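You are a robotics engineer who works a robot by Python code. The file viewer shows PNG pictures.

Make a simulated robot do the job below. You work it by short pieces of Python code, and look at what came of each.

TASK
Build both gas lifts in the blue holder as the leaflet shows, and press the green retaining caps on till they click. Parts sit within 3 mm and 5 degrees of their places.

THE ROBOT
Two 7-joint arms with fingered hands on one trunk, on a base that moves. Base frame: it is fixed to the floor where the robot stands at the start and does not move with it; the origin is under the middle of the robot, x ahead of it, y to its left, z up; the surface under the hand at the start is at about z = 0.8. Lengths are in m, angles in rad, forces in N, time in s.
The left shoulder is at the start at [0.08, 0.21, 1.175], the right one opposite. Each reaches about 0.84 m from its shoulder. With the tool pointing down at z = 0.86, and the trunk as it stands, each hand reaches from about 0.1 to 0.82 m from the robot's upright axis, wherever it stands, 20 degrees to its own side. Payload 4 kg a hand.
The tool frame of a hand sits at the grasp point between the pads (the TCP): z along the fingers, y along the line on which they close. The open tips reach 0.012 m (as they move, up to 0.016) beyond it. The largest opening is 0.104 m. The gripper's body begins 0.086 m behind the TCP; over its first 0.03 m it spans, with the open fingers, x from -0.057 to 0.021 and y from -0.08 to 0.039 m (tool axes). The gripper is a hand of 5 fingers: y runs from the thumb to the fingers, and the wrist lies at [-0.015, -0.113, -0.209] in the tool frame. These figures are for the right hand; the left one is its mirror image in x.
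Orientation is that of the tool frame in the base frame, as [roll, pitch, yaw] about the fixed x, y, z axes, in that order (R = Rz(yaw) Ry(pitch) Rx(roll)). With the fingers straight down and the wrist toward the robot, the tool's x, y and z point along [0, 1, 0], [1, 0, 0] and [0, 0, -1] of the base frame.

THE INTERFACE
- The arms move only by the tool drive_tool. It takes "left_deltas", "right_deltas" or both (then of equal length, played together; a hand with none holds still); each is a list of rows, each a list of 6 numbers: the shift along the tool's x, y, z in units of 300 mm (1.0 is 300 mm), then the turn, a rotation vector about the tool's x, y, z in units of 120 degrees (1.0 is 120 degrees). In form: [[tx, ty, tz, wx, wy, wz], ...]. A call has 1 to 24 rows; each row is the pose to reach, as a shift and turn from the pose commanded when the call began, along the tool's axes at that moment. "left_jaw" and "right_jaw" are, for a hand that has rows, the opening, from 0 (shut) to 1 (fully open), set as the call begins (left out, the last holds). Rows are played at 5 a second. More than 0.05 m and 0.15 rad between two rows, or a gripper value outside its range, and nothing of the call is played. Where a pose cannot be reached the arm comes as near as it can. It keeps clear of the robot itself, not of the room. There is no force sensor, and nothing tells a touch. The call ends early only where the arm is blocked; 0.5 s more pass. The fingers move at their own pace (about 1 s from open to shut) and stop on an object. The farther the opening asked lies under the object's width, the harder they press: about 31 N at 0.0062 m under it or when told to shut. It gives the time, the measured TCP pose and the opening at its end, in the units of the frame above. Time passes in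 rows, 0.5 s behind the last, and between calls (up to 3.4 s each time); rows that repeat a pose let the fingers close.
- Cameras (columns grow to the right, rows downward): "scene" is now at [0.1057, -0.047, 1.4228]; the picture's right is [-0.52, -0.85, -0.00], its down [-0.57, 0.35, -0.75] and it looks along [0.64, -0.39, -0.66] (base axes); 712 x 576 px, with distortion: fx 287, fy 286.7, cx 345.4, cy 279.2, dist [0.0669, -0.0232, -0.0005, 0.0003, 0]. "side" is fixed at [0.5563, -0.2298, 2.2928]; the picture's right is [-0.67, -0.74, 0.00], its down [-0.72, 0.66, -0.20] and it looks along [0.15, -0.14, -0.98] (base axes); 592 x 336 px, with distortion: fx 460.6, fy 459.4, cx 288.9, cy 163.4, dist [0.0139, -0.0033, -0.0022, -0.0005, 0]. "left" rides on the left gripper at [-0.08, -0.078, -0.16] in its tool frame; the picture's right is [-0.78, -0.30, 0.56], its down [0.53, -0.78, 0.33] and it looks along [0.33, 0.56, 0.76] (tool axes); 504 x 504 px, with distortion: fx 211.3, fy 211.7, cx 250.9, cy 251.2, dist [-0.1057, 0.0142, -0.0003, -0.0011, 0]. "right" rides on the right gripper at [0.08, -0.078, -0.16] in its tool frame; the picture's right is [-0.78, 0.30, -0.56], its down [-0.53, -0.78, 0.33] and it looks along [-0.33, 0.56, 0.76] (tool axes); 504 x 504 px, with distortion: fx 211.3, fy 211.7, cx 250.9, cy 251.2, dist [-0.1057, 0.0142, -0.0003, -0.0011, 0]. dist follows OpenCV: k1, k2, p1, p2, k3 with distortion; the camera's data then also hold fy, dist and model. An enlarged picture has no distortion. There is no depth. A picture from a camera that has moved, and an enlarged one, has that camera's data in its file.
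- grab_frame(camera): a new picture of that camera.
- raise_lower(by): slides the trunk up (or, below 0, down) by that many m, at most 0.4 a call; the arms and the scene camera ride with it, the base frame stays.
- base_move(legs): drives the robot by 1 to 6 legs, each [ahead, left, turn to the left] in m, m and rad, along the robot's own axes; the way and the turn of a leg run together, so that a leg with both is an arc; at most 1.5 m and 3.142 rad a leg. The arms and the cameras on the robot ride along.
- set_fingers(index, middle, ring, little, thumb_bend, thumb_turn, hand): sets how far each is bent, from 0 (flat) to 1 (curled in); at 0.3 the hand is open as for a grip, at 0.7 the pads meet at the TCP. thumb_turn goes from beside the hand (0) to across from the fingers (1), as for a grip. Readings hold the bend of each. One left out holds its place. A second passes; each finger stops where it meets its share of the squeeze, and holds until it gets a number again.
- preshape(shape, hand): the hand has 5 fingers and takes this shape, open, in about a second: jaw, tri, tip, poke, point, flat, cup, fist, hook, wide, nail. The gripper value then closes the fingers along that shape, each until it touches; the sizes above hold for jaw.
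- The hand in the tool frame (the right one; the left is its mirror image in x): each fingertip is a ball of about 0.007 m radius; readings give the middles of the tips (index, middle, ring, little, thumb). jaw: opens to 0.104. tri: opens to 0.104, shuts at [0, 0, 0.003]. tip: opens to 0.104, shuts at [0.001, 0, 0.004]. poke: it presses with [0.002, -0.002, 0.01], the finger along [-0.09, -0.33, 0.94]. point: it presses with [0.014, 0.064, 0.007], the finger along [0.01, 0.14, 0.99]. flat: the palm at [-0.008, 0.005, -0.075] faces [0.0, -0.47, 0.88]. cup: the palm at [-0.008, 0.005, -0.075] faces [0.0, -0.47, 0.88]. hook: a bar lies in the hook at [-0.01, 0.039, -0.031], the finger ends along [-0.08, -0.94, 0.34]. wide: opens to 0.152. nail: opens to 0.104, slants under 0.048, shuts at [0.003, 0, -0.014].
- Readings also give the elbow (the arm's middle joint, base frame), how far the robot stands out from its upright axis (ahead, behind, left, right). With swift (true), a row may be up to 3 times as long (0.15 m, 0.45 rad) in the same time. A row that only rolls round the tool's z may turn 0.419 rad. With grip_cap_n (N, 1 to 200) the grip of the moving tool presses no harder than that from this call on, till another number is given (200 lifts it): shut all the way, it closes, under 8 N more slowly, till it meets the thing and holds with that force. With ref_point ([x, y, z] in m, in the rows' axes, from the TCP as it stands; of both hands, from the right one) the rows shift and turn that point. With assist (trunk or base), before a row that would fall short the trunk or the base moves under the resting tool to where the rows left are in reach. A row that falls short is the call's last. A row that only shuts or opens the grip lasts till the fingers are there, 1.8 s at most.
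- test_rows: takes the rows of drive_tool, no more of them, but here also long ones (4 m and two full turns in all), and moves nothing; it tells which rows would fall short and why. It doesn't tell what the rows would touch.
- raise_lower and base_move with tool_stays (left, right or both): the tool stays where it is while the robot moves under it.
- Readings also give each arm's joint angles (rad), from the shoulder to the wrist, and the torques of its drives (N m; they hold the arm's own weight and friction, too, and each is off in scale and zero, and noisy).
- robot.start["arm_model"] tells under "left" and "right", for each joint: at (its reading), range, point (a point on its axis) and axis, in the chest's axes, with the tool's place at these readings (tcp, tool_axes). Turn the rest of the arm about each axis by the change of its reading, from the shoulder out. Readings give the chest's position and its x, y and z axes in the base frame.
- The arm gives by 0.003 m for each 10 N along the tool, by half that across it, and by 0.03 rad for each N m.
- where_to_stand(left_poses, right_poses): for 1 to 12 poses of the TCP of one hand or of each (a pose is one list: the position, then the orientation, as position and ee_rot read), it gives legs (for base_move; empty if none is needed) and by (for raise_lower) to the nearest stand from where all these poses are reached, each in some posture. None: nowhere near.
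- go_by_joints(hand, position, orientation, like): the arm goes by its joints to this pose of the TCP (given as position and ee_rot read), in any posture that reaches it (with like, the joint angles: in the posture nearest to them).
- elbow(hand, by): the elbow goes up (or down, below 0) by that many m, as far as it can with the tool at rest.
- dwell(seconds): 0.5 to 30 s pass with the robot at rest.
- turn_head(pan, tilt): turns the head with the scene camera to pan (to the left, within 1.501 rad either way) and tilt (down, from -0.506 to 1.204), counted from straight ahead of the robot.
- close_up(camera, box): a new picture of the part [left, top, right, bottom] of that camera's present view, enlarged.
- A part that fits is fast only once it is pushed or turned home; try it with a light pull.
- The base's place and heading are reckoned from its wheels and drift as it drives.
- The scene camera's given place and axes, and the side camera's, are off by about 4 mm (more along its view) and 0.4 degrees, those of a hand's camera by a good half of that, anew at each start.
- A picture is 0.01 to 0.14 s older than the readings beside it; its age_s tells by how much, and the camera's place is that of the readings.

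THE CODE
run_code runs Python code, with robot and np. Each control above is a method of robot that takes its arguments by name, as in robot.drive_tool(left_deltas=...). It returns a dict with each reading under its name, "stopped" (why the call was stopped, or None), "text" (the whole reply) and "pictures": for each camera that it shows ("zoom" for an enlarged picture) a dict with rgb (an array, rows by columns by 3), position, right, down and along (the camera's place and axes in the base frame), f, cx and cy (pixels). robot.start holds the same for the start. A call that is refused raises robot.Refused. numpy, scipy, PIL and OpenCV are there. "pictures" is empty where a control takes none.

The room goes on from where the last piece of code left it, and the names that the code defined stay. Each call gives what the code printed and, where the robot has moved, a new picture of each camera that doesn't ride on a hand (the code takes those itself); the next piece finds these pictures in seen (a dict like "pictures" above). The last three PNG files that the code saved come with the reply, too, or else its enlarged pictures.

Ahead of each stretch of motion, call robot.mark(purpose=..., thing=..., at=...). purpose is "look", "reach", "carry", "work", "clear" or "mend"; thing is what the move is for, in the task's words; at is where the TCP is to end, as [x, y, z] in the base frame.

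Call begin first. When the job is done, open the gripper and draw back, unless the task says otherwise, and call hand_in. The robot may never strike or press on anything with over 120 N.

Request:
begin()

```text
The code runs in /workdir/runs/start0.
clock: 0.0
left_position: [0.521, 0.0012, 1.1529]
left_ee_rot: [-3.14, -0.002, 1.57]
left_grip_width: 0.1035
left_shape: jaw
left_bend: [0.3, 0.3, 0.3, 0.3, 0.3, 0.97]
left_fingertips: [[-0.0061, 0.0578, 0.0023], [0.011, 0.0596, 0.0037], [0.0285, 0.0597, 0.0003], [0.0443, 0.0566, -0.0192], [0.0001, -0.0594, 0.0021]]
left_joint angles: [-0.789, 1.351, 0.346, 1.454, -0.778, -2.014, -0.012]
left_joint torques: [-0.63, 14.23, -1.43, 1.3, -0.15, 0.8, 0.07]
left_elbow: [0.2807, 0.0004, 1.0898]
right_position: [0.4201, -0.4175, 1.1072]
right_ee_rot: [-3.141, -0.001, 1.571]
right_grip_width: 0.1036
right_shape: jaw
right_bend: [0.3, 0.3, 0.3, 0.3, 0.3, 0.97]
right_fingertips: [[0.0059, 0.0583, 0.0035], [-0.0112, 0.0592, 0.0041], [-0.0277, 0.059, -0.0001], [-0.0428, 0.0566, -0.0189], [0.0, -0.0585, 0.0023]]
right_joint angles: [1.185, 1.199, -0.476, 1.784, 1.087, -2.014, 0.066]
right_joint torques: [1.28, 12.92, 2.36, 1.01, -0.32, 0.66, 0.08]
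right_elbow: [0.173, -0.4639, 1.0485]
trunk travel left (down, up): [-0.55, 0.29]
robot x, y, heading: [0.0005, 0.0029, -0.002]
stands out: [0.597, 0.27, 0.299, 0.534]
chest position: [0.0029, 0.0007, 1.1757]
chest axes: [[1.0, 0.0, -0.0024], [0.0, 1.0, 0.0018], [0.0024, -0.0018, 1.0]]
head pan, tilt: [-0.552, 0.724]
at 0 s; pictures: scene, side
```

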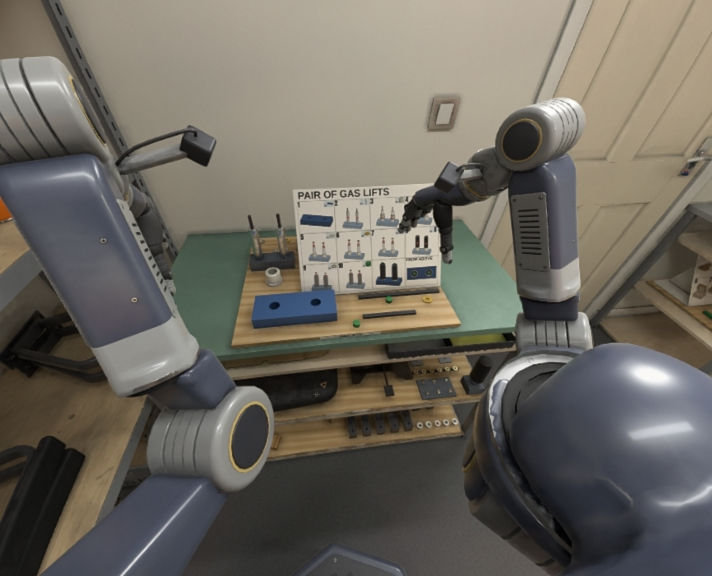

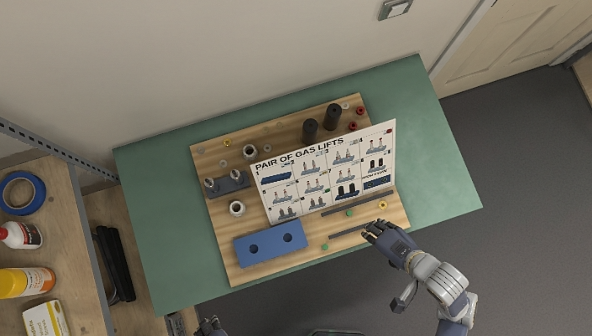

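```python
from PIL import Image
import cv2
def save(p, name, scale=1):
    im = Image.fromarray(np.asarray(p['rgb']).astype(np.uint8))
    if scale!=1: im = im.resize((int(im.width*scale), int(im.height*scale)), Image.LANCZOS)
    im.save(name)
r = robot.close_up(camera='scene', box=[285,180,445,300])
print(r['text'])
z1=r['pictures']['zoom']; save(z1,'leaf_scene.png')
print({k:v for k,v in z1.items() if k!='rgb'}, z1['rgb'].shape)
r = robot.close_up(camera='side', box=[245,115,405,230])
z2=r['pictures']['zoom']; save(z2,'leaf_side.png')
r = robot.close_up(camera='side', box=[180,80,420,300])
z3=r['pictures']['zoom']; save(z3,'board_side.png')
print(robot.start.keys())
```

```text
4.48 times; it has an f, cx and cy of its own
{'position': array([ 0.1057, -0.047 ,  1.4228]), 'right': array([-5.236e-01, -8.519e-01, -3.000e-04]), 'down': array([-0.5662,  0.3483, -0.747 ]), 'along': array([ 0.6365, -0.391 , -0.6648]), 'f': 1284.9, 'cx': 269.5, 'cy': 462.5, 'age_s': 0.035} (577, 712, 3)
dict_keys(['stopped', 'text', 'clock', 'left_position', 'left_ee_rot', 'left_grip_width', 'left_shape', 'left_bend', 'left_fingertips', 'left_joint angles', 'left_joint torques', 'left_elbow', 'right_position', 'right_ee_rot', 'right_grip_width', 'right_shape', 'right_bend', 'right_fingertips', 'right_joint angles', 'right_joint torques', 'right_elbow', 'trunk travel left (down, up)', 'robot x, y, heading', 'stands out', 'chest position', 'chest axes', 'head pan, tilt', 'pictures', 'arm_model'])
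at 0 s; pictures: leaf_scene.png, leaf_side.png, board_side.png
```

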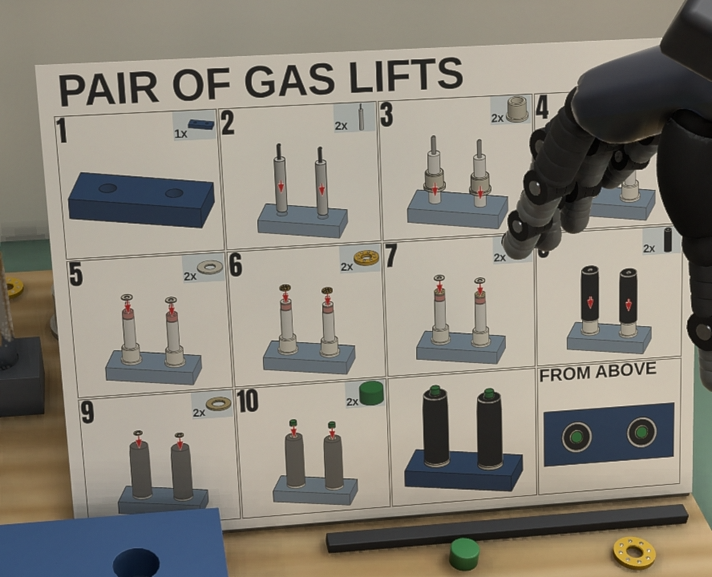

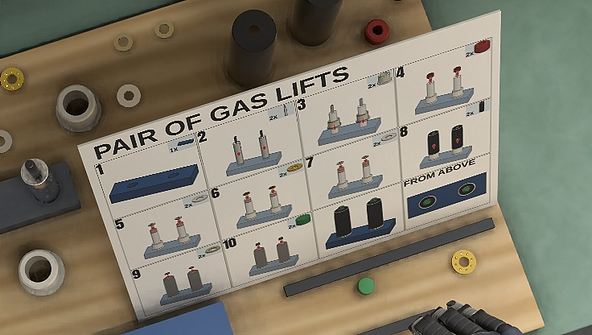

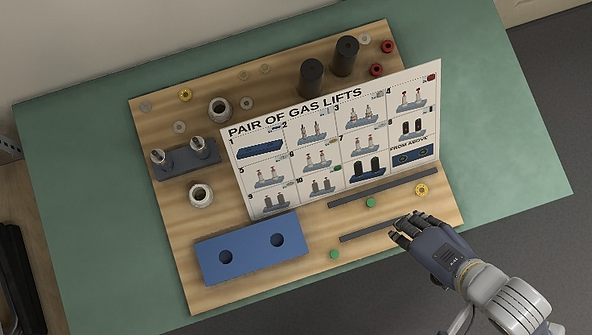

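```python
def cu(cam, box, name=None):
    r = robot.close_up(camera=cam, box=box)
    z = r['pictures']['zoom']
    if name: save(z,name)
    return z
a=cu('scene',[292,195,372,260],'a.png')
b=cu('scene',[362,190,442,255],'b.png')
c=cu('scene',[300,240,380,305],'c.png')
```

```text
at 0 s; pictures: a.png, b.png, c.png
```

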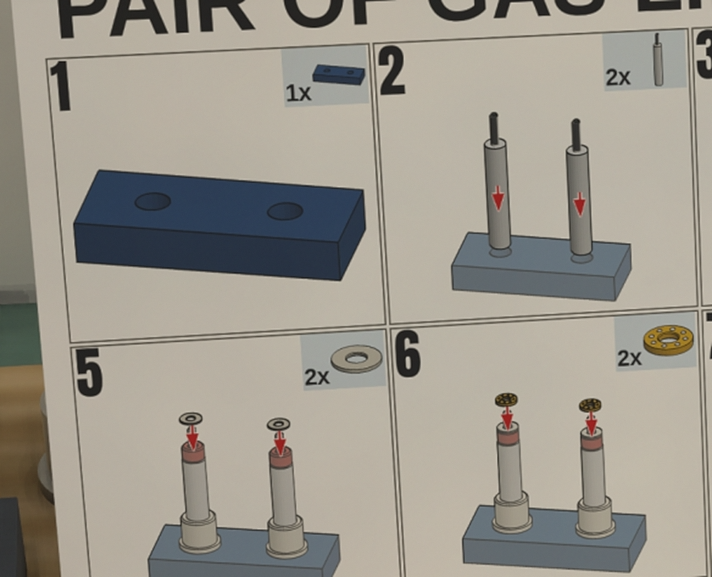

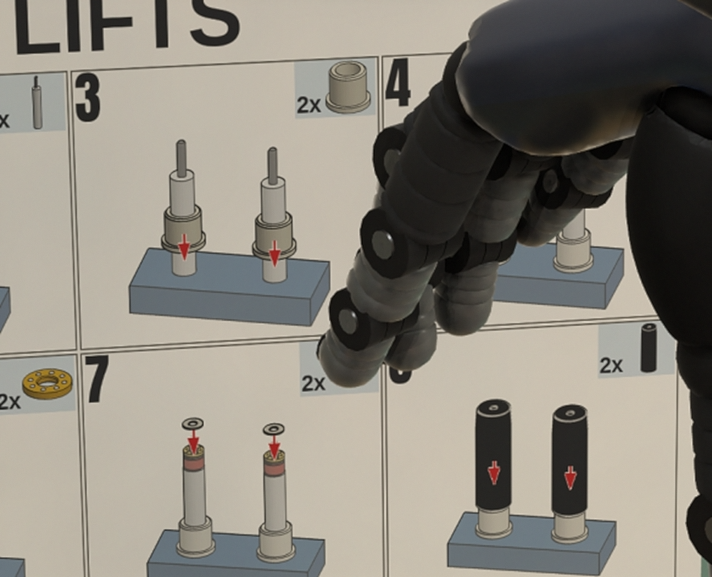

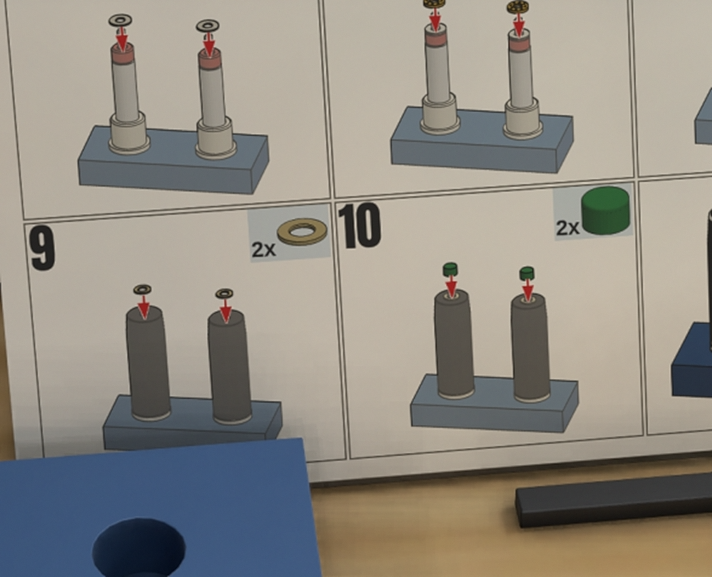

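```python
s1=cu('side',[185,130,283,186],'a.png')
s2=cu('side',[280,90,378,146],'b.png')
s3=cu('side',[190,165,288,221],'c.png')
```

```text
at 0 s; pictures: a.png, b.png, c.png
```

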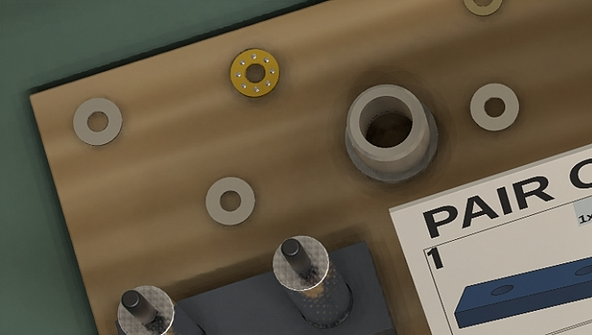

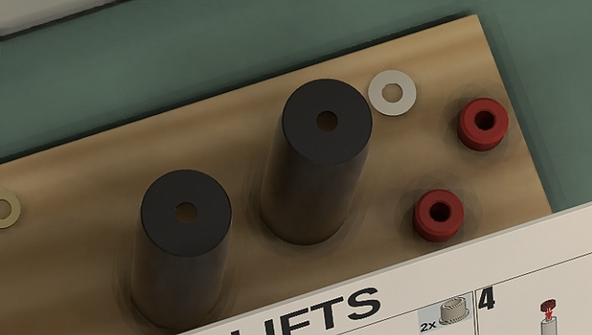

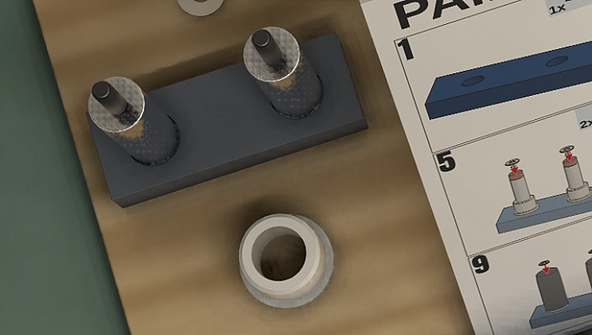

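```python
s4=cu('side',[235,105,333,161],'a.png')
s5=cu('side',[225,212,323,268],'b.png')
s6=cu('side',[312,185,420,255],'c.png')
```

```text
at 0 s; pictures: a.png, b.png, c.png
```

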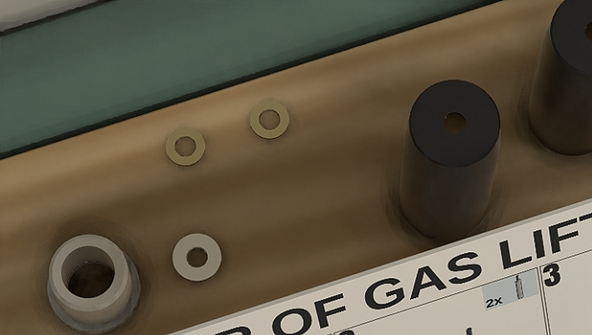

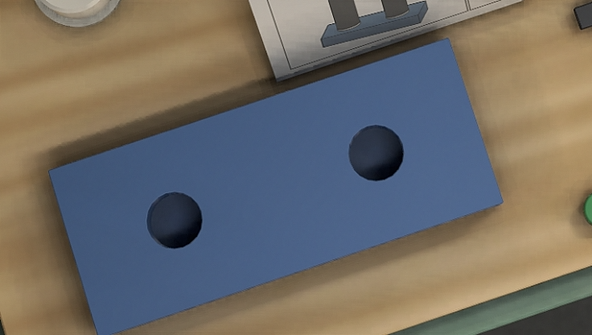

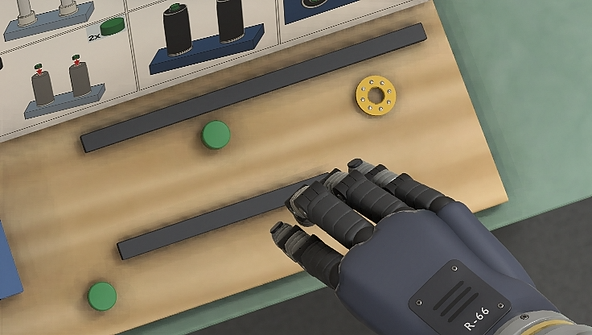

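```python
c1=cu('scene',[225,200,345,297],'a.png')
c2=cu('scene',[235,260,355,357],'b.png')
c3=cu('scene',[345,255,465,352],'c.png')
```

```text
at 0 s; pictures: a.png, b.png, c.png
```

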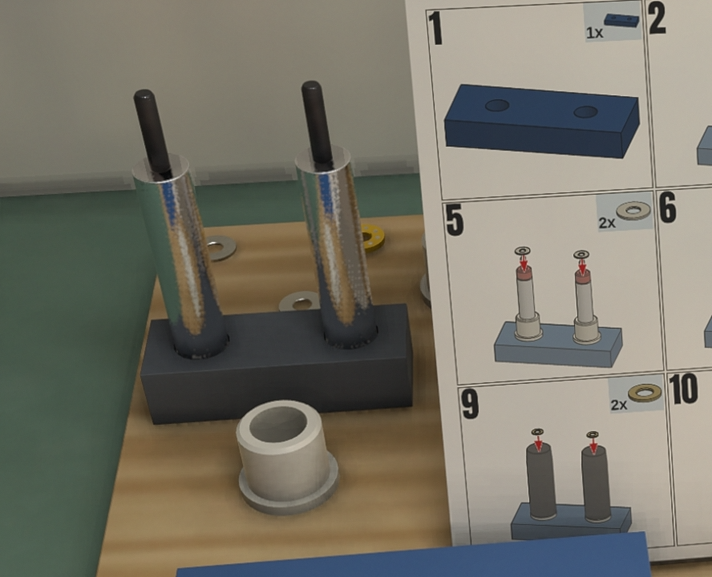

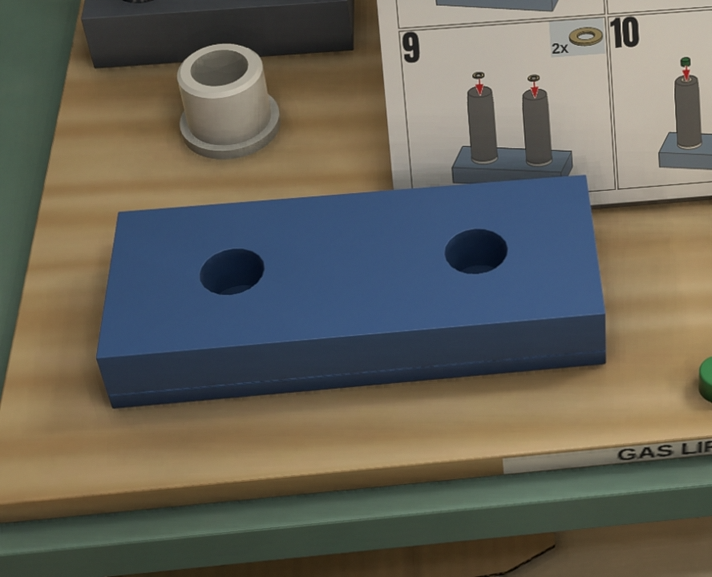

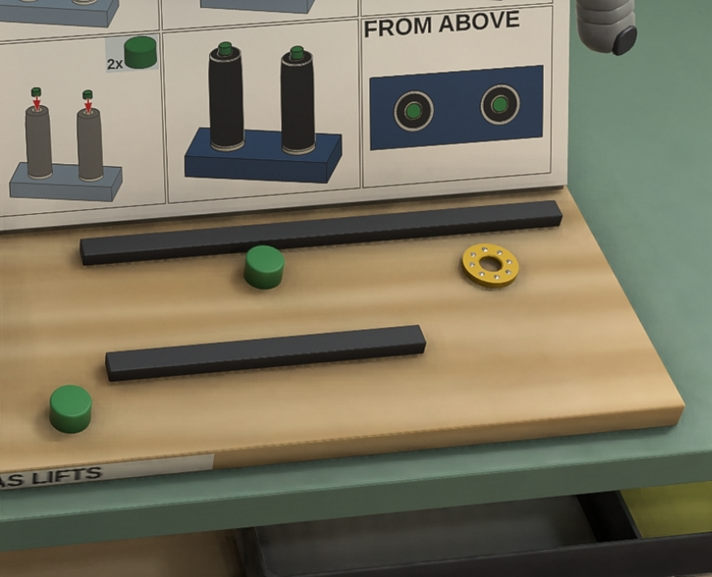

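```python
rr=robot.grab_frame(camera='right'); print(rr['text'])
R0=rr['pictures']['right']; save(R0,'a.png',2)
rl=robot.grab_frame(camera='left'); print(rl['text'])
L0=rl['pictures']['left']; save(L0,'b.png',2)
print({k:v for k,v in R0.items() if k!='rgb'})
print(robot.start['arm_model'])
print({k:v for k,v in robot.start['pictures']['scene'].items() if k!='rgb'})
print({k:v for k,v in robot.start['pictures']['side'].items() if k!='rgb'})
```

```text
taken
taken
{'position': array([ 0.3405, -0.3391,  1.2677]), 'right': array([ 0.2967, -0.7782,  0.5535]), 'down': array([-0.7779, -0.5331, -0.3325]), 'along': array([ 0.5538, -0.332 , -0.7636]), 'f': 211.3, 'cx': 250.9, 'cy': 251.2, 'fy': 211.7, 'dist': array([-0.1057,  0.0142, -0.0003, -0.0011,  0.    ]), 'model': 'radial', 'age_s': 0.016}
{'left': {'at': [-0.78819, 1.35123, 0.34523, 1.45403, -0.77807, -2.01463, -0.01292], 'range': [[-1.8675, 1.8675], [-1.15192, 2.16421], [-2.56563, 2.56563], [0.03491, 2.56563], [-2.86234, 2.86234], [-2.00713, 2.00713], [-3.00197, 3.00197]], 'point': [[0.077, 0.2122, 0.0699], [0.0772, 0.2121, -0.0001], [0.1391, 0.1498, -0.0194], [0.2761, 0.0025, -0.083], [0.3075, 0.0178, 0.0087], [0.4013, 0.0206, 0.1898], [0.4436, 0.0204, 0.134]], 'axis': [[-0.0024, 0.0018, 1.0], [-0.709, -0.7052, -0.0005], [-0.6888, 0.6924, 0.215], [-0.616, -0.7153, 0.3301], [-0.46, -0.0137, -0.8878], [0.0102, -0.9999, 0.0101], [-0.6043, 0.0019, 0.7967]], 'slides': [False, False, False, False, False, False, False], 'tcp': [0.5155, 0.0051, -0.019], 'tool_axes': [[0.0002, 1.0, -0.0023], [1.0, -0.0002, 0.0031], [0.0031, -0.0023, -1.0]]}, 'right': {'at': [1.18473, 1.19939, -0.477, 1.78355, 1.08751, -2.01411, 0.06597], 'range': [[-1.8675, 1.8675], [-1.15192, 2.16421], [-2.56563, 2.56563], [0.03491, 2.56563], [-2.86234, 2.86234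], [-2.00713, 2.00713], [-3.00197, 3.00197]], 'point': [[0.077, -0.2078, 0.0707], [0.0772, -0.2079, 0.0007], [0.1088, -0.2856, -0.0318], [0.1718, -0.4646, -0.1241], [0.2066, -0.4413, -0.0354], [0.3001, -0.4289, 0.1455], [0.3424, -0.429, 0.0898]], 'axis': [[0.0024, -0.0018, -1.0], [-0.9264, -0.3765, -0.0016], [0.3517, -0.8639, -0.3605], [-0.7613, -0.488, 0.4269], [0.4582, 0.0608, 0.8867], [0.0525, -0.9978, 0.0413], [0.605, -0.0012, -0.7962]], 'slides': [False, False, False, False, False, False, False], 'tcp': [0.4144, -0.4142, -0.0633], 'tool_axes': [[0.0, 1.0, -0.0015], [1.0, 0.0, 0.004], [0.004, -0.0015, -1.0]]}}
{'position': array([ 0.1057, -0.047 ,  1.4228]), 'right': array([-5.236e-01, -8.519e-01, -3.000e-04]), 'down': array([-0.5662,  0.3483, -0.747 ]), 'along': array([ 0.6365, -0.391 , -0.6648]), 'f': 287.0, 'cx': 345.4, 'cy': 279.2, 'fy': 286.7, 'dist': array([ 0.0669, -0.0232, -0.0005,  0.0003,  0.    ]), 'model': 'radial', 'age_s': 0.035}
{'position': array([ 0.5563, -0.2298,  2.2928]), 'right': array([-0.6735, -0.7392,  0.    ]), 'down': array([-0.7237,  0.6593, -0.2039]), 'along': array([ 0.1508, -0.1374, -0.979 ]), 'f': 460.6, 'cx': 288.9, 'cy': 163.4, 'fy': 459.4, 'dist': array([ 0.0139, -0.0033, -0.0022, -0.0005,  0.    ]), 'model': 'radial', 'age_s': 0.092}
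at 0 s; pictures: a.png, b.png
```

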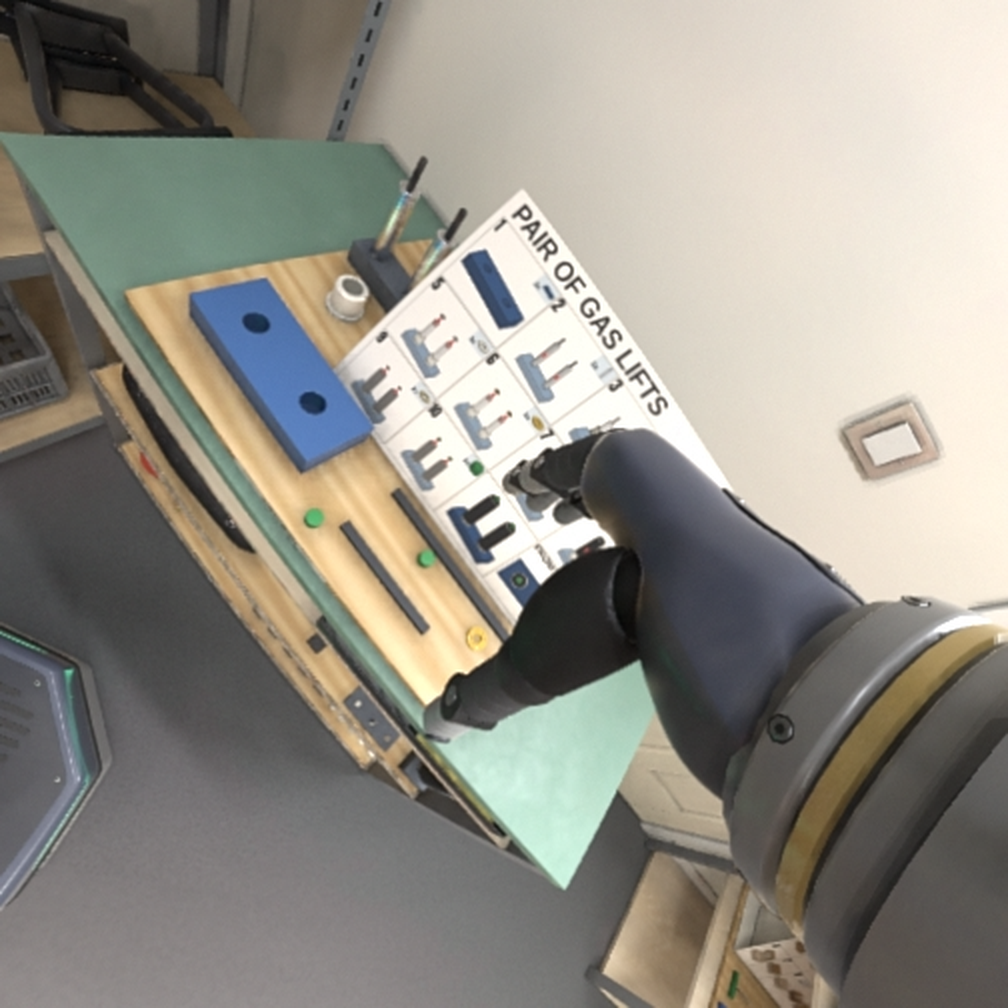

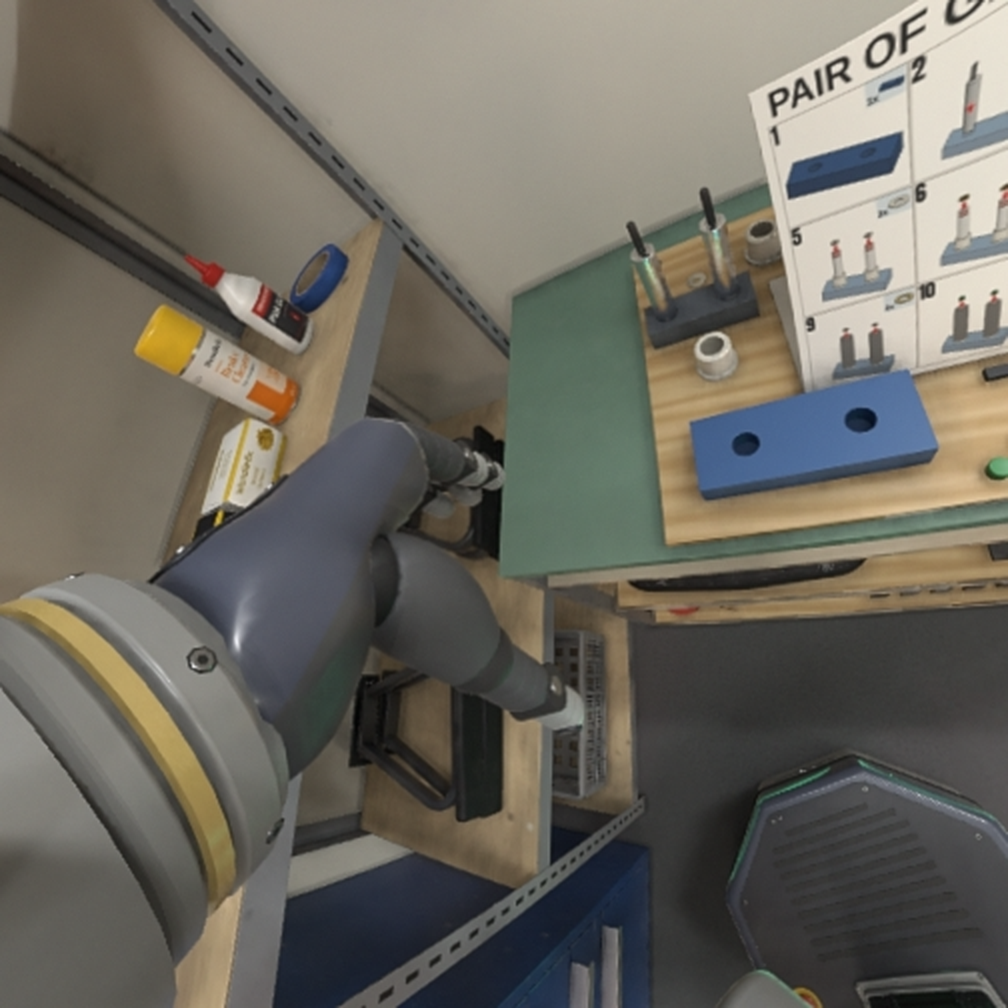

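```python
def ray(p,u,v):
    if 'dist' in p and p.get('dist') is not None:
        K=np.array([[p['f'],0,p['cx']],[0,p.get('fy',p['f']),p['cy']],[0,0,1.]])
        xy=cv2.undistortPointsIter(np.array([[[u,v]]],float),K,np.array(p['dist']),None,None,(3,100,1e-10))[0,0]
    else:
        xy=np.array([(u-p['cx'])/p['f'],(v-p['cy'])/p.get('fy',p['f'])])
    d=xy[0]*np.array(p['right'])+xy[1]*np.array(p['down'])+np.array(p['along'])
    return np.array(p['position']),d/np.linalg.norm(d)
def proj(p,X):
    X=np.atleast_2d(np.asarray(X,float))-np.array(p['position'])
    M=np.array([p['right'],p['down'],p['along']])
    c=X@np.linalg.inv(M)
    x=c[:,0]/c[:,2]; y=c[:,1]/c[:,2]
    if p.get('dist') is not None:
        k1,k2,p1,p2,k3=p['dist']; r2=x*x+y*y
        k=1+k1*r2+k2*r2*r2+k3*r2**3
        x,y=x*k+2*p1*x*y+p2*(r2+2*x*x), y*k+p1*(r2+2*y*y)+2*p2*x*y
    return np.stack([p['f']*x+p['cx'],p.get('fy',p['f'])*y+p['cy']],1)
def onz(p,u,v,z):
    o,d=ray(p,u,v); return o+d*(z-o[2])/d[2]
def tri(obs):
    A=np.zeros((3,3));b=np.zeros(3);rs=[]
    for p,u,v in obs:
        o,d=ray(p,u,v);M=np.eye(3)-np.outer(d,d);A+=M;b+=M@o;rs.append((o,M))
    X=np.linalg.solve(A,b)
    return X,[round(float(np.linalg.norm(M@(X-o)))*1000,1) for o,M in rs]
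np.set_printoptions(precision=4,suppress=True,linewidth=150)
l1=cu('left',[335,170,485,280],'a.png')
l2=cu('left',[305,85,415,195],'b.png')
r1=cu('right',[85,120,205,240],'c.png')
print(l1['rgb'].shape)
```

```text
(504, 504, 3)
at 0 s; pictures: a.png, b.png, c.png
```

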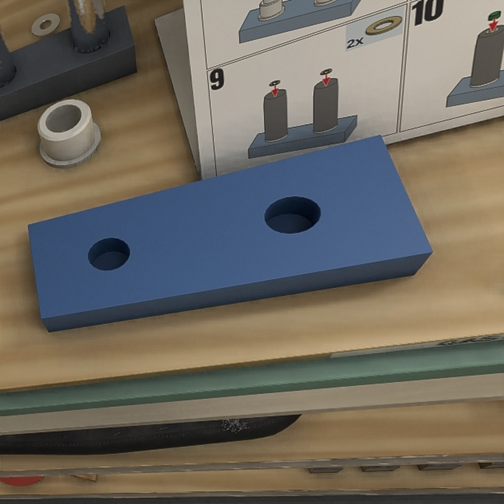

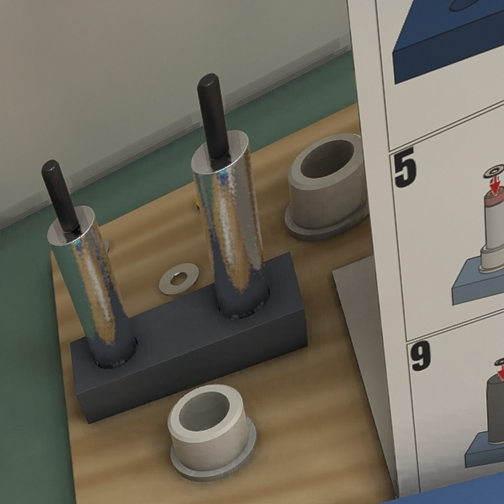

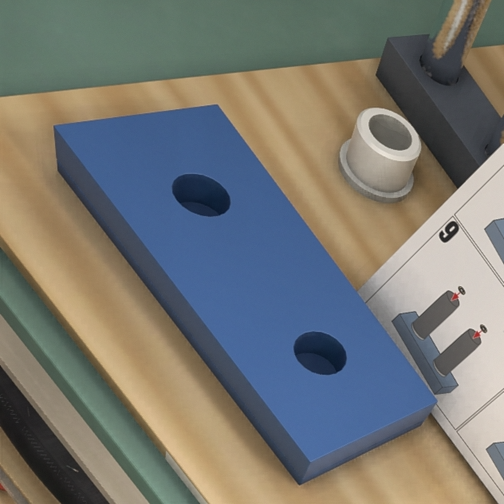

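```python
pts={
'hA':[(s5,174.5,220),(c2,232,271),(l1,109,254),(r1,201.5,195)],
'hB':[(s5,376,152.5),(c2,476,251),(l1,292.5,215),(r1,320,353.5)],
'h_bl':[(s5,49,171),(c2,118.5,212),(l1,28.5,225),(r1,218,105)],
'h_br':[(s5,449,38),(c2,586,175.5),(l1,381.5,135.5),(r1,437,405)],
'h_fr':[(s5,503,204),(c2,605.5,313.5),(l1,432,252.5),(r1,306,461)],
'h_fl':[(c2,97,357),(l1,42,317.5),(r1,54,126)],
'h_fl_bot':[(c2,112,408),(l1,48,332),(r1,58,171)],
'h_fr_bot':[(c2,605.5,363),(l1,415,275),(r1,301,485)],
'rodA':[(s3,100.5,90),(c1,145,95),(l2,50,165)],
'rodB':[(s3,261,38),(c1,311,86),(l2,208,80)],
'shA':[(s3,116.5,104),(c1,161,169),(l2,71,226)],
'shB':[(s3,271.5,54),(c1,323.5,159),(l2,220,152)],
'bush1top':[(s3,279,254),(c1,280,424),(l2,205.5,411),(r1,388,134),(c2,220,68)],
'bush2top':[(s1,387,122),(l2,328,161)],
'w2':[(s1,230,200.5),(l2,179,278),(c1,302,303)],
'w1':[(s1,97.5,121.5),(c1,215,248)],
'bearF':[(s6,376,95),(c3,490,263)],
'cap1':[(s6,102,296),(c3,70,401)],
'cap2':[(s6,216,134),(c3,264,260)],
'leaf_tl':[(z2,78,145),(z1,36,65),(L0,749/2,93/2),(R0,524/2,189/2)],
'leaf_br':[(z2,497,204),(c3,567,186)],
'board_fr':[(s6,508,202),(c3,684,405)],
}
P={}
for k,o in pts.items():
    X,e=tri(o);P[k]=X;print(k,X,e)
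print(np.linalg.norm(P['hA']-P['hB']))
```

```text
hA [ 0.6548 -0.1688  0.8548] [3.3, 7.0, 2.4, 3.7]
hB [ 0.6104 -0.2685  0.8532] [3.5, 6.2, 2.4, 3.2]
h_bl [ 0.7171 -0.1376  0.8551] [3.1, 7.5, 2.1, 4.2]
h_br [ 0.6285 -0.337   0.8513] [3.3, 6.2, 2.4, 4.1]
h_fr [ 0.547  -0.299   0.8534] [3.9, 5.2, 3.3, 2.7]
h_fl [ 0.6416 -0.1002  0.8495] [6.2, 4.2, 3.3]
h_fl_bot [ 0.6426 -0.0994  0.8138] [6.2, 3.9, 3.4]
h_fr_bot [ 0.5516 -0.3007  0.8138] [5.1, 2.9, 3.0]
rodA [ 0.8759 -0.2032  1.0082] [1.6, 3.7, 2.3]
rodB [ 0.8442 -0.2752  1.0073] [2.4, 3.6, 1.5]
shA [ 0.8757 -0.2028  0.9673] [2.5, 4.4, 2.2]
shB [ 0.8438 -0.2751  0.9668] [2.6, 3.7, 1.4]
bush1top [ 0.7858 -0.2123  0.8605] [3.4, 4.9, 2.8, 5.6, 5.4]
bush2top [ 0.8942 -0.3651  0.8591] [1.2, 1.2]
w2 [ 0.9261 -0.2736  0.8275] [3.2, 1.8, 4.8]
w1 [ 1.0091 -0.2484  0.8274] [3.5, 3.5]
bearF [ 0.4823 -0.5646  0.8177] [4.3, 4.3]
cap1 [ 0.5095 -0.3347  0.8298] [4.7, 4.7]
cap2 [ 0.5359 -0.4647  0.8269] [4.4, 4.4]
leaf_tl [ 0.8119 -0.319   1.0819] [1.7, 4.5, 0.3, 3.2]
leaf_br [ 0.5029 -0.6375  0.8176] [3.8, 3.8]
board_fr [ 0.3716 -0.5809  0.8122] [4.2, 4.2]
0.10914600400904576
at 0 s; pictures: none, as the robot has not moved
```

```python
from scipy.spatial.transform import Rotation as Rot
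from scipy.optimize import least_squares
S0=robot.start['pictures']['scene']; D0=robot.start['pictures']['side']
def camname(p):
    pos=np.array(p['position'])
    return min([('scene',S0),('side',D0),('left',L0),('right',R0)],key=lambda t:np.linalg.norm(pos-np.array(t[1]['position'])))[0]
def corr(p,e):
    q=dict(p);R=Rot.from_rotvec(e[3:]).as_matrix()
    q['position']=np.array(p['position'])+e[:3]
    for k in('right','down','along'):q[k]=R@np.array(p[k])
    return q
cn=['scene','side','left','right'];keys=list(pts)
def res(x):
    E={c:x[6*i:6*i+6] for i,c in enumerate(cn)};out=[]
    for j,k in enumerate(keys):
        X=x[24+3*j:27+3*j]
        for p,u,v in pts[k]:
            out+=list((proj(corr(p,E[camname(p)]),X)[0]-[u,v])/1.0)
    for c in cn:
        s=1 if c in('scene','side') else .6
        out+=list(E[c][:3]/(0.003*s))+list(E[c][3:]/(0.005*s))
    return np.array(out)
x0=np.r_[np.zeros(24),np.concatenate([P[k] for k in keys])]
sol=least_squares(res,x0,loss='soft_l1',x_scale=0.001)
E0={c:sol.x[6*i:6*i+6] for i,c in enumerate(cn)}
print(E0, np.sqrt(np.mean(sol.fun**2)), np.abs(sol.fun).max())
for j,k in enumerate(keys):P[k]=sol.x[24+3*j:27+3*j]
U=P['hB']-P['hA'];U[2]=0;U/=np.linalg.norm(U);V=np.array([-U[1],U[0],0]);O=P['hA'].copy();O[2]=0
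print('U',U,'V',V,np.degrees(np.arctan2(V[1],V[0])))
def uv(X):X=np.array(X);return np.array([(X-O)@U,(X-O)@V,X[2]])
def xy(u,v,z):return O+u*U+v*V+np.array([0,0,z])
for k in keys:print(k,P[k],uv(P[k]))
C=lambda p:corr(p,E0[camname(p)])
```

```text
{'scene': array([ 0.0011, -0.0035, -0.0042, -0.0081,  0.0045,  0.0016]), 'side': array([ 0.0005, -0.0013,  0.0006,  0.0013, -0.0027, -0.0047]), 'left': array([-0.0016,  0.0019,  0.0005,  0.0002,  0.0009, -0.0016]), 'right': array([ 0.0007, -0.0001,  0.0002, -0.0002, -0.001 ,  0.0009])} 0.5091585196650398 2.28794592684892
U [-0.4111 -0.9116  0.    ] V [ 0.9116 -0.4111  0.    ] -24.27420921026724
hA [ 0.6571 -0.1701  0.8494] [0.     0.     0.8494]
hB [ 0.6119 -0.2703  0.8489] [0.1099 0.     0.8489]
h_bl [ 0.7202 -0.1387  0.8493] [-0.0545  0.0446  0.8493]
h_br [ 0.6299 -0.3388  0.8479] [0.165  0.0446 0.8479]
h_fr [ 0.5481 -0.3007  0.8498] [ 0.1639 -0.0457  0.8498]
h_fl [ 0.6389 -0.1021  0.8496] [-0.0545 -0.0445  0.8496]
h_fl_bot [ 0.6398 -0.1016  0.8143] [-0.0553 -0.044   0.8143]
h_fr_bot [ 0.5496 -0.3023  0.8139] [ 0.1647 -0.0436  0.8139]
rodA [ 0.8823 -0.2063  1.    ] [-0.0595  0.2202  1.    ]
rodB [ 0.8495 -0.279   1.    ] [0.0202 0.2202 1.    ]
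shA [ 0.8824 -0.206   0.9583] [-0.0598  0.2201  0.9583]
shB [ 0.8493 -0.279   0.9587] [0.0203 0.22   0.9587]
bush1top [ 0.7888 -0.2153  0.8545] [-0.0129  0.1387  0.8545]
bush2top [ 0.8996 -0.3677  0.8516] [0.0805 0.3023 0.8516]
w2 [ 0.9331 -0.278   0.8169] [-0.015   0.2959  0.8169]
w1 [ 1.0168 -0.2536  0.8156] [-0.0717  0.3623  0.8156]
bearF [ 0.4825 -0.5668  0.818 ] [0.4335 0.0039 0.818 ]
cap1 [ 0.511  -0.3384  0.8252] [ 0.2136 -0.064   0.8252]
cap2 [ 0.5368 -0.4681  0.8245] [0.3211 0.0128 0.8245]
leaf_tl [ 0.8145 -0.3209  1.0787] [0.0728 0.2055 1.0787]
leaf_br [ 0.5028 -0.6394  0.8187] [0.4913 0.0523 0.8187]
board_fr [ 0.3716 -0.5817  0.8151] [ 0.4926 -0.091   0.8151]
at 0 s; pictures: none, as the robot has not moved
```

```python
ZB=0.8145
def pz(p,u,v,z,n=''):
    X=onz(C(p),u,v,z);print(n,X,uv(X));return X
P['w1']=pz(s1,97.5,121.5,ZB+.002,'w1');P['w2']=pz(s1,230,200.5,ZB+.002,'w2')
P['bearB']=pz(s1,255,72,ZB+.005,'bearB');P['w3']=pz(s1,494.5,106.5,ZB+.002,'w3');pz(s4,197,257,ZB+.002,'w3')
P['br1']=pz(s4,185,146,ZB+.002,'br1');P['br2']=pz(s4,269,119,ZB+.002,'br2')
P['w4']=pz(s2,392,92,ZB+.002,'w4')
P['red1']=pz(s2,440,211,ZB+.015,'red1');P['red2']=pz(s2,484,120,ZB+.015,'red2')
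for z in(0.95,0.965,0.98):
    pz(s2,186,212,z,'tube1');pz(s2,327,121,z,'tube2')
pz(s2,302,203,ZB,'tube2 base')
for z in (1.0787,):pz(z2,501,10,z,'leaf_tr')
for n,(a,b) in dict(t_bl=(113,148),t_br=(418,53),t_fr=(483,207),t_fl=(158,317)).items():pz(D0,a,b,0.80,n)
pz(s1,29,94,ZB,'board_bl');pz(s2,477,14,ZB,'board_br')
pz(l2,333,270,ZB,'foot');pz(l2,396,497,ZB,'foot front')
for n,(a,b) in dict(door1=(440,100),door2=(547,65),shelfR=(563,64),shelfR2=(592,118)).items():pz(D0,a,b,0.0,n)
print(tri([(C(D0),55,157),(C(L0),380/2,220/2)]))
X,e=tri([(C(D0),55,157),(C(L0),380/2,220/2)]);print(uv(X))
pz(D0,110,335,X[2],'shelfL edge')
print('robot',uv([0,0,0]))
save(S0,'a.png',2);save(D0,'b.png',2)
```

```text
w1 [ 1.0166 -0.2536  0.8165] [-0.0717  0.362   0.8165]
w2 [ 0.9331 -0.2782  0.8165] [-0.0149  0.2961  0.8165]
bearB [ 0.978  -0.336   0.8195] [0.0194 0.3607 0.8195]
w3 [ 0.874  -0.4209  0.8165] [0.1395 0.3009 0.8165]
w3 [ 0.8737 -0.4206  0.8165] [0.1393 0.3005 0.8165]
br1 [ 0.9256 -0.4584  0.8165] [0.1524 0.3633 0.8165]
br2 [ 0.9054 -0.5034  0.8165] [0.2018 0.3634 0.8165]
w4 [ 0.8063 -0.7118  0.8165] [0.4325 0.3587 0.8165]
red1 [ 0.7364 -0.679   0.8295] [0.4314 0.2815 0.8295]
red2 [ 0.7576 -0.7339  0.8295] [0.4726 0.3233 0.8295]
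tube1 [ 0.8086 -0.5469  0.95  ] [0.2812 0.293  0.95  ]
tube2 [ 0.7951 -0.6331  0.95  ] [0.3653 0.3161 0.95  ]
tube1 [ 0.8058 -0.5434  0.965 ] [0.2792 0.289  0.965 ]
tube2 [ 0.7924 -0.6286  0.965 ] [0.3623 0.3118 0.965 ]
tube1 [ 0.803  -0.5398  0.98  ] [0.2771 0.285  0.98  ]
tube2 [ 0.7897 -0.6241  0.98  ] [0.3593 0.3075 0.98  ]
tube2 base [ 0.7938 -0.6301  0.8145] [0.3631 0.3138 0.8145]
leaf_tr [ 0.6408 -0.7022  1.0787] [0.4918 0.2039 1.0787]
t_bl [ 1.2252 -0.0442  0.8   ] [-0.3483  0.4661  0.8   ]
t_br [ 0.775  -1.0358  0.8   ] [0.7407 0.4634 0.8   ]
t_fr [ 0.2571 -0.8041  0.8   ] [ 0.7424 -0.1039  0.8   ]
t_fl [0.7055 0.1879 0.8   ] [-0.3462 -0.1031  0.8   ]
board_bl [ 1.0549 -0.2358  0.8145] [-0.1037  0.3897  0.8145]
board_br [ 0.8073 -0.7802  0.8145] [0.4945 0.3878 0.8145]
foot [ 0.8541 -0.3385  0.8145] [0.0726 0.2488 0.8145]
foot front [ 0.6887 -0.263   0.8145] [0.0717 0.067  0.8145]
door1 [ 0.6295 -1.3616  0.    ] [1.0975 0.4646 0.    ]
door2 [ 0.3809 -1.9159  0.    ] [1.7051 0.466  0.    ]
shelfR [ 0.3274 -1.9816  0.    ] [1.7869 0.4442 0.    ]
shelfR2 [ 0.0307 -1.8626  0.    ] [1.8004 0.1248 0.    ]
(array([1.1792, 0.0439, 1.0918]), [4.2, 4.2])
[-0.4097  0.388   1.0918]
shelfL edge [0.7236 0.2199 1.0918] [-0.3828 -0.0997  1.0918]
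robot [ 0.1151 -0.6689  0.    ]
at 0 s; pictures: a.png, b.png
```

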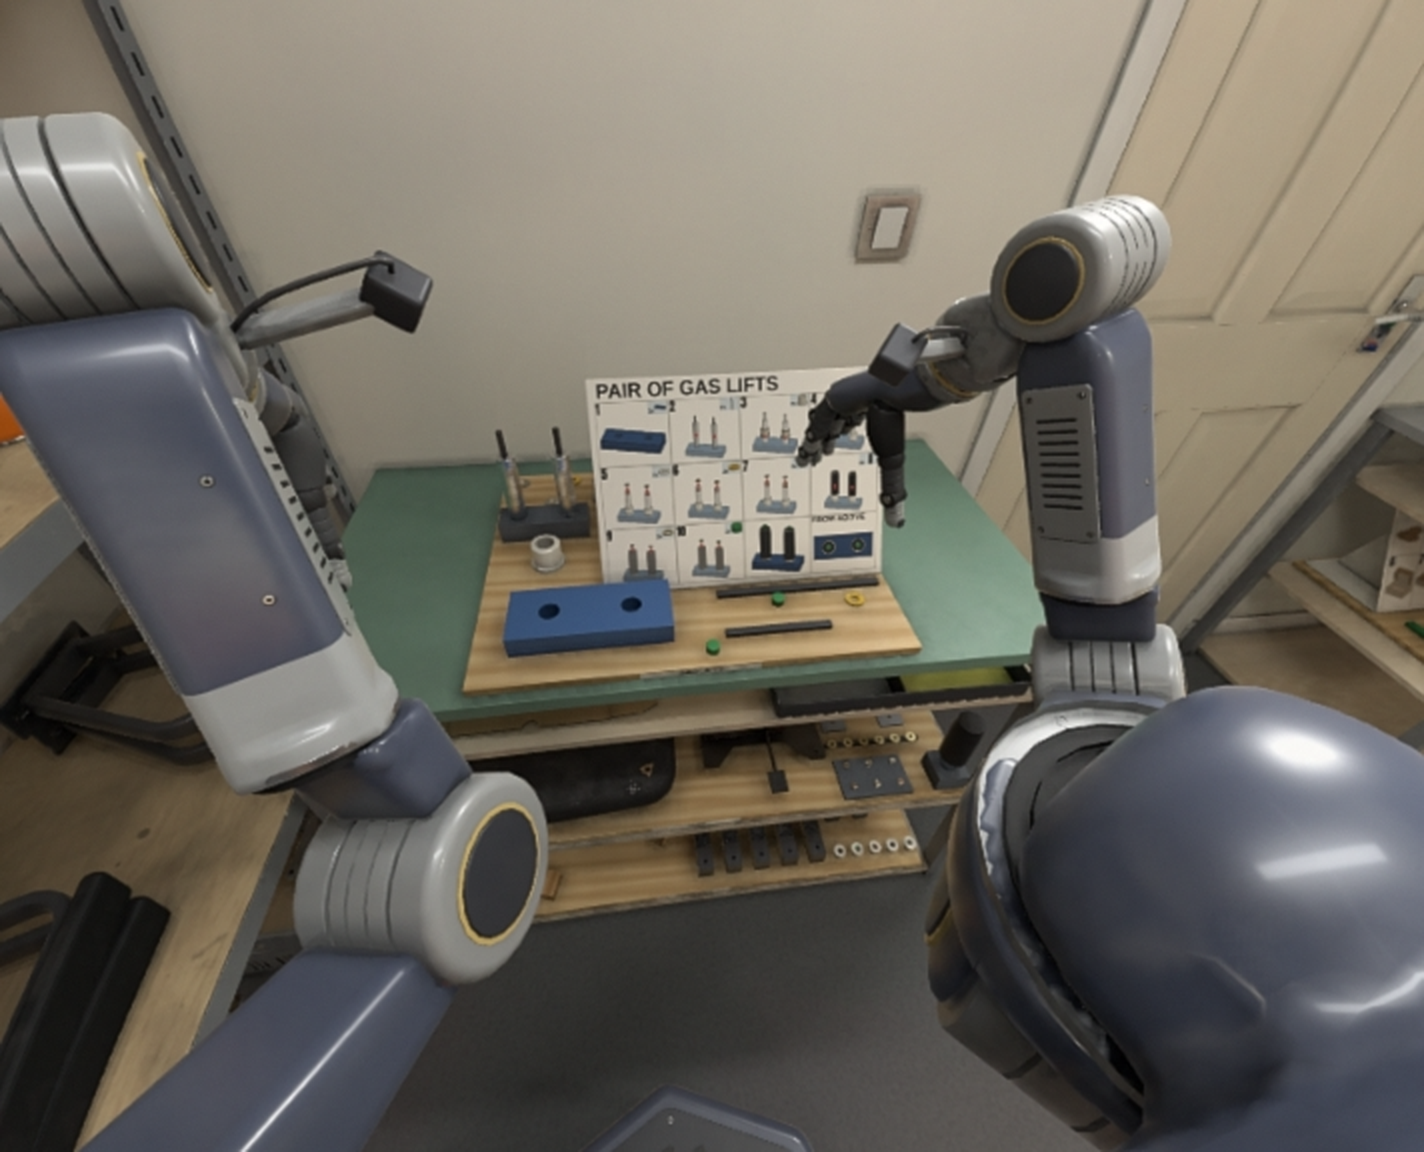

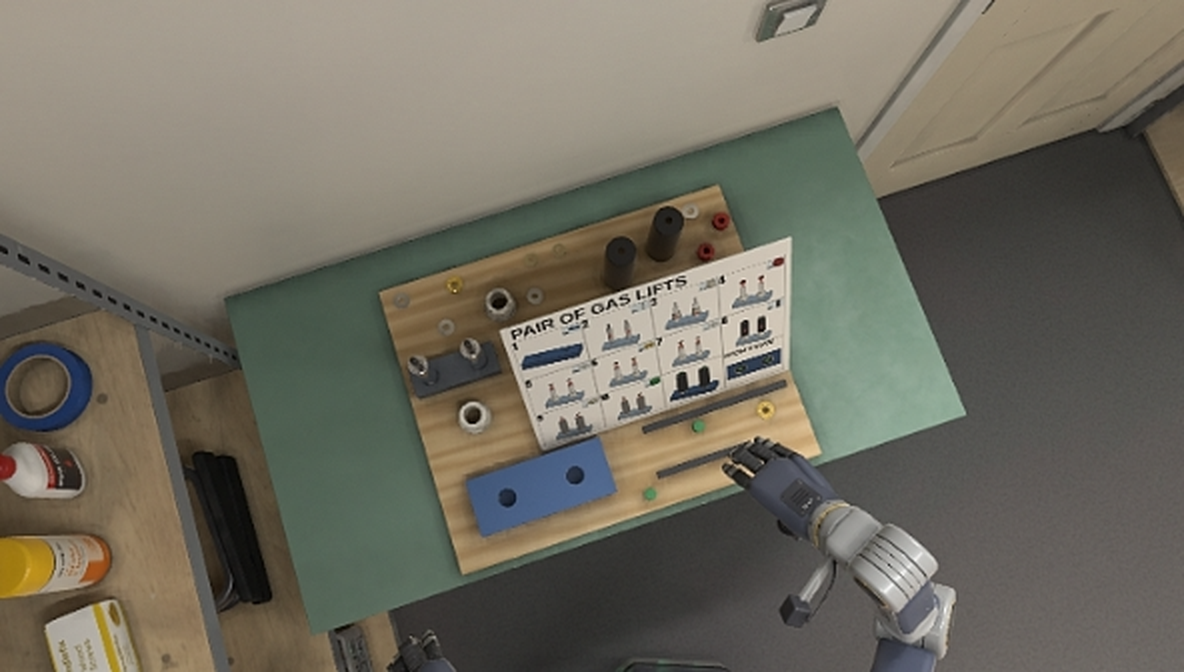

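```python
la=cu('left',[290,260,504,474],'a.png')
sb=cu('scene',[200,330,500,573],'b.png')
ra=cu('right',[0,170,260,430],'c.png')
t=robot.test_rows(left_deltas=[[0,0.1,0,0,0,0],[0,0.5,0.3,0,0,0],[0,1.5,0.3,0,0,0]])
print(t)
```

```text
{'stopped': None, 'text': 'left hand would fall short: row 3 (row 3: joint 4 at its end (1 is at the shoulder); short by 0.218 m and 0.0 rad; no clear posture reaches the last pose from here; it does with the base 0.3 m ahead and 0.0 to the left; with assist the robot looks for a place from which the rows are in reach)\nleft fingertips at the last pose, as now bent (base frame): [[1.028, -0.004, 1.061], [1.029, 0.013, 1.06], [1.03, 0.03, 1.064], [1.027, 0.045, 1.083], [0.911, 0.002, 1.062]]', 'left hand would fall short': 'row 3 (row 3: joint 4 at its end (1 is at the shoulder); short by 0.218 m and 0.0 rad; no clear posture reaches the last pose from here; it does with the base 0.3 m ahead and 0.0 to the left; with assist the robot looks for a place from which the rows are in reach)', 'left fingertips at the last pose, as now bent (base frame)': [[1.028, -0.004, 1.061], [1.029, 0.013, 1.06], [1.03, 0.03, 1.064], [1.027, 0.045, 1.083], [0.911, 0.002, 1.062]], 'pictures': {}}
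at 0 s; pictures: scene, side, a.png, b.png, c.png
```

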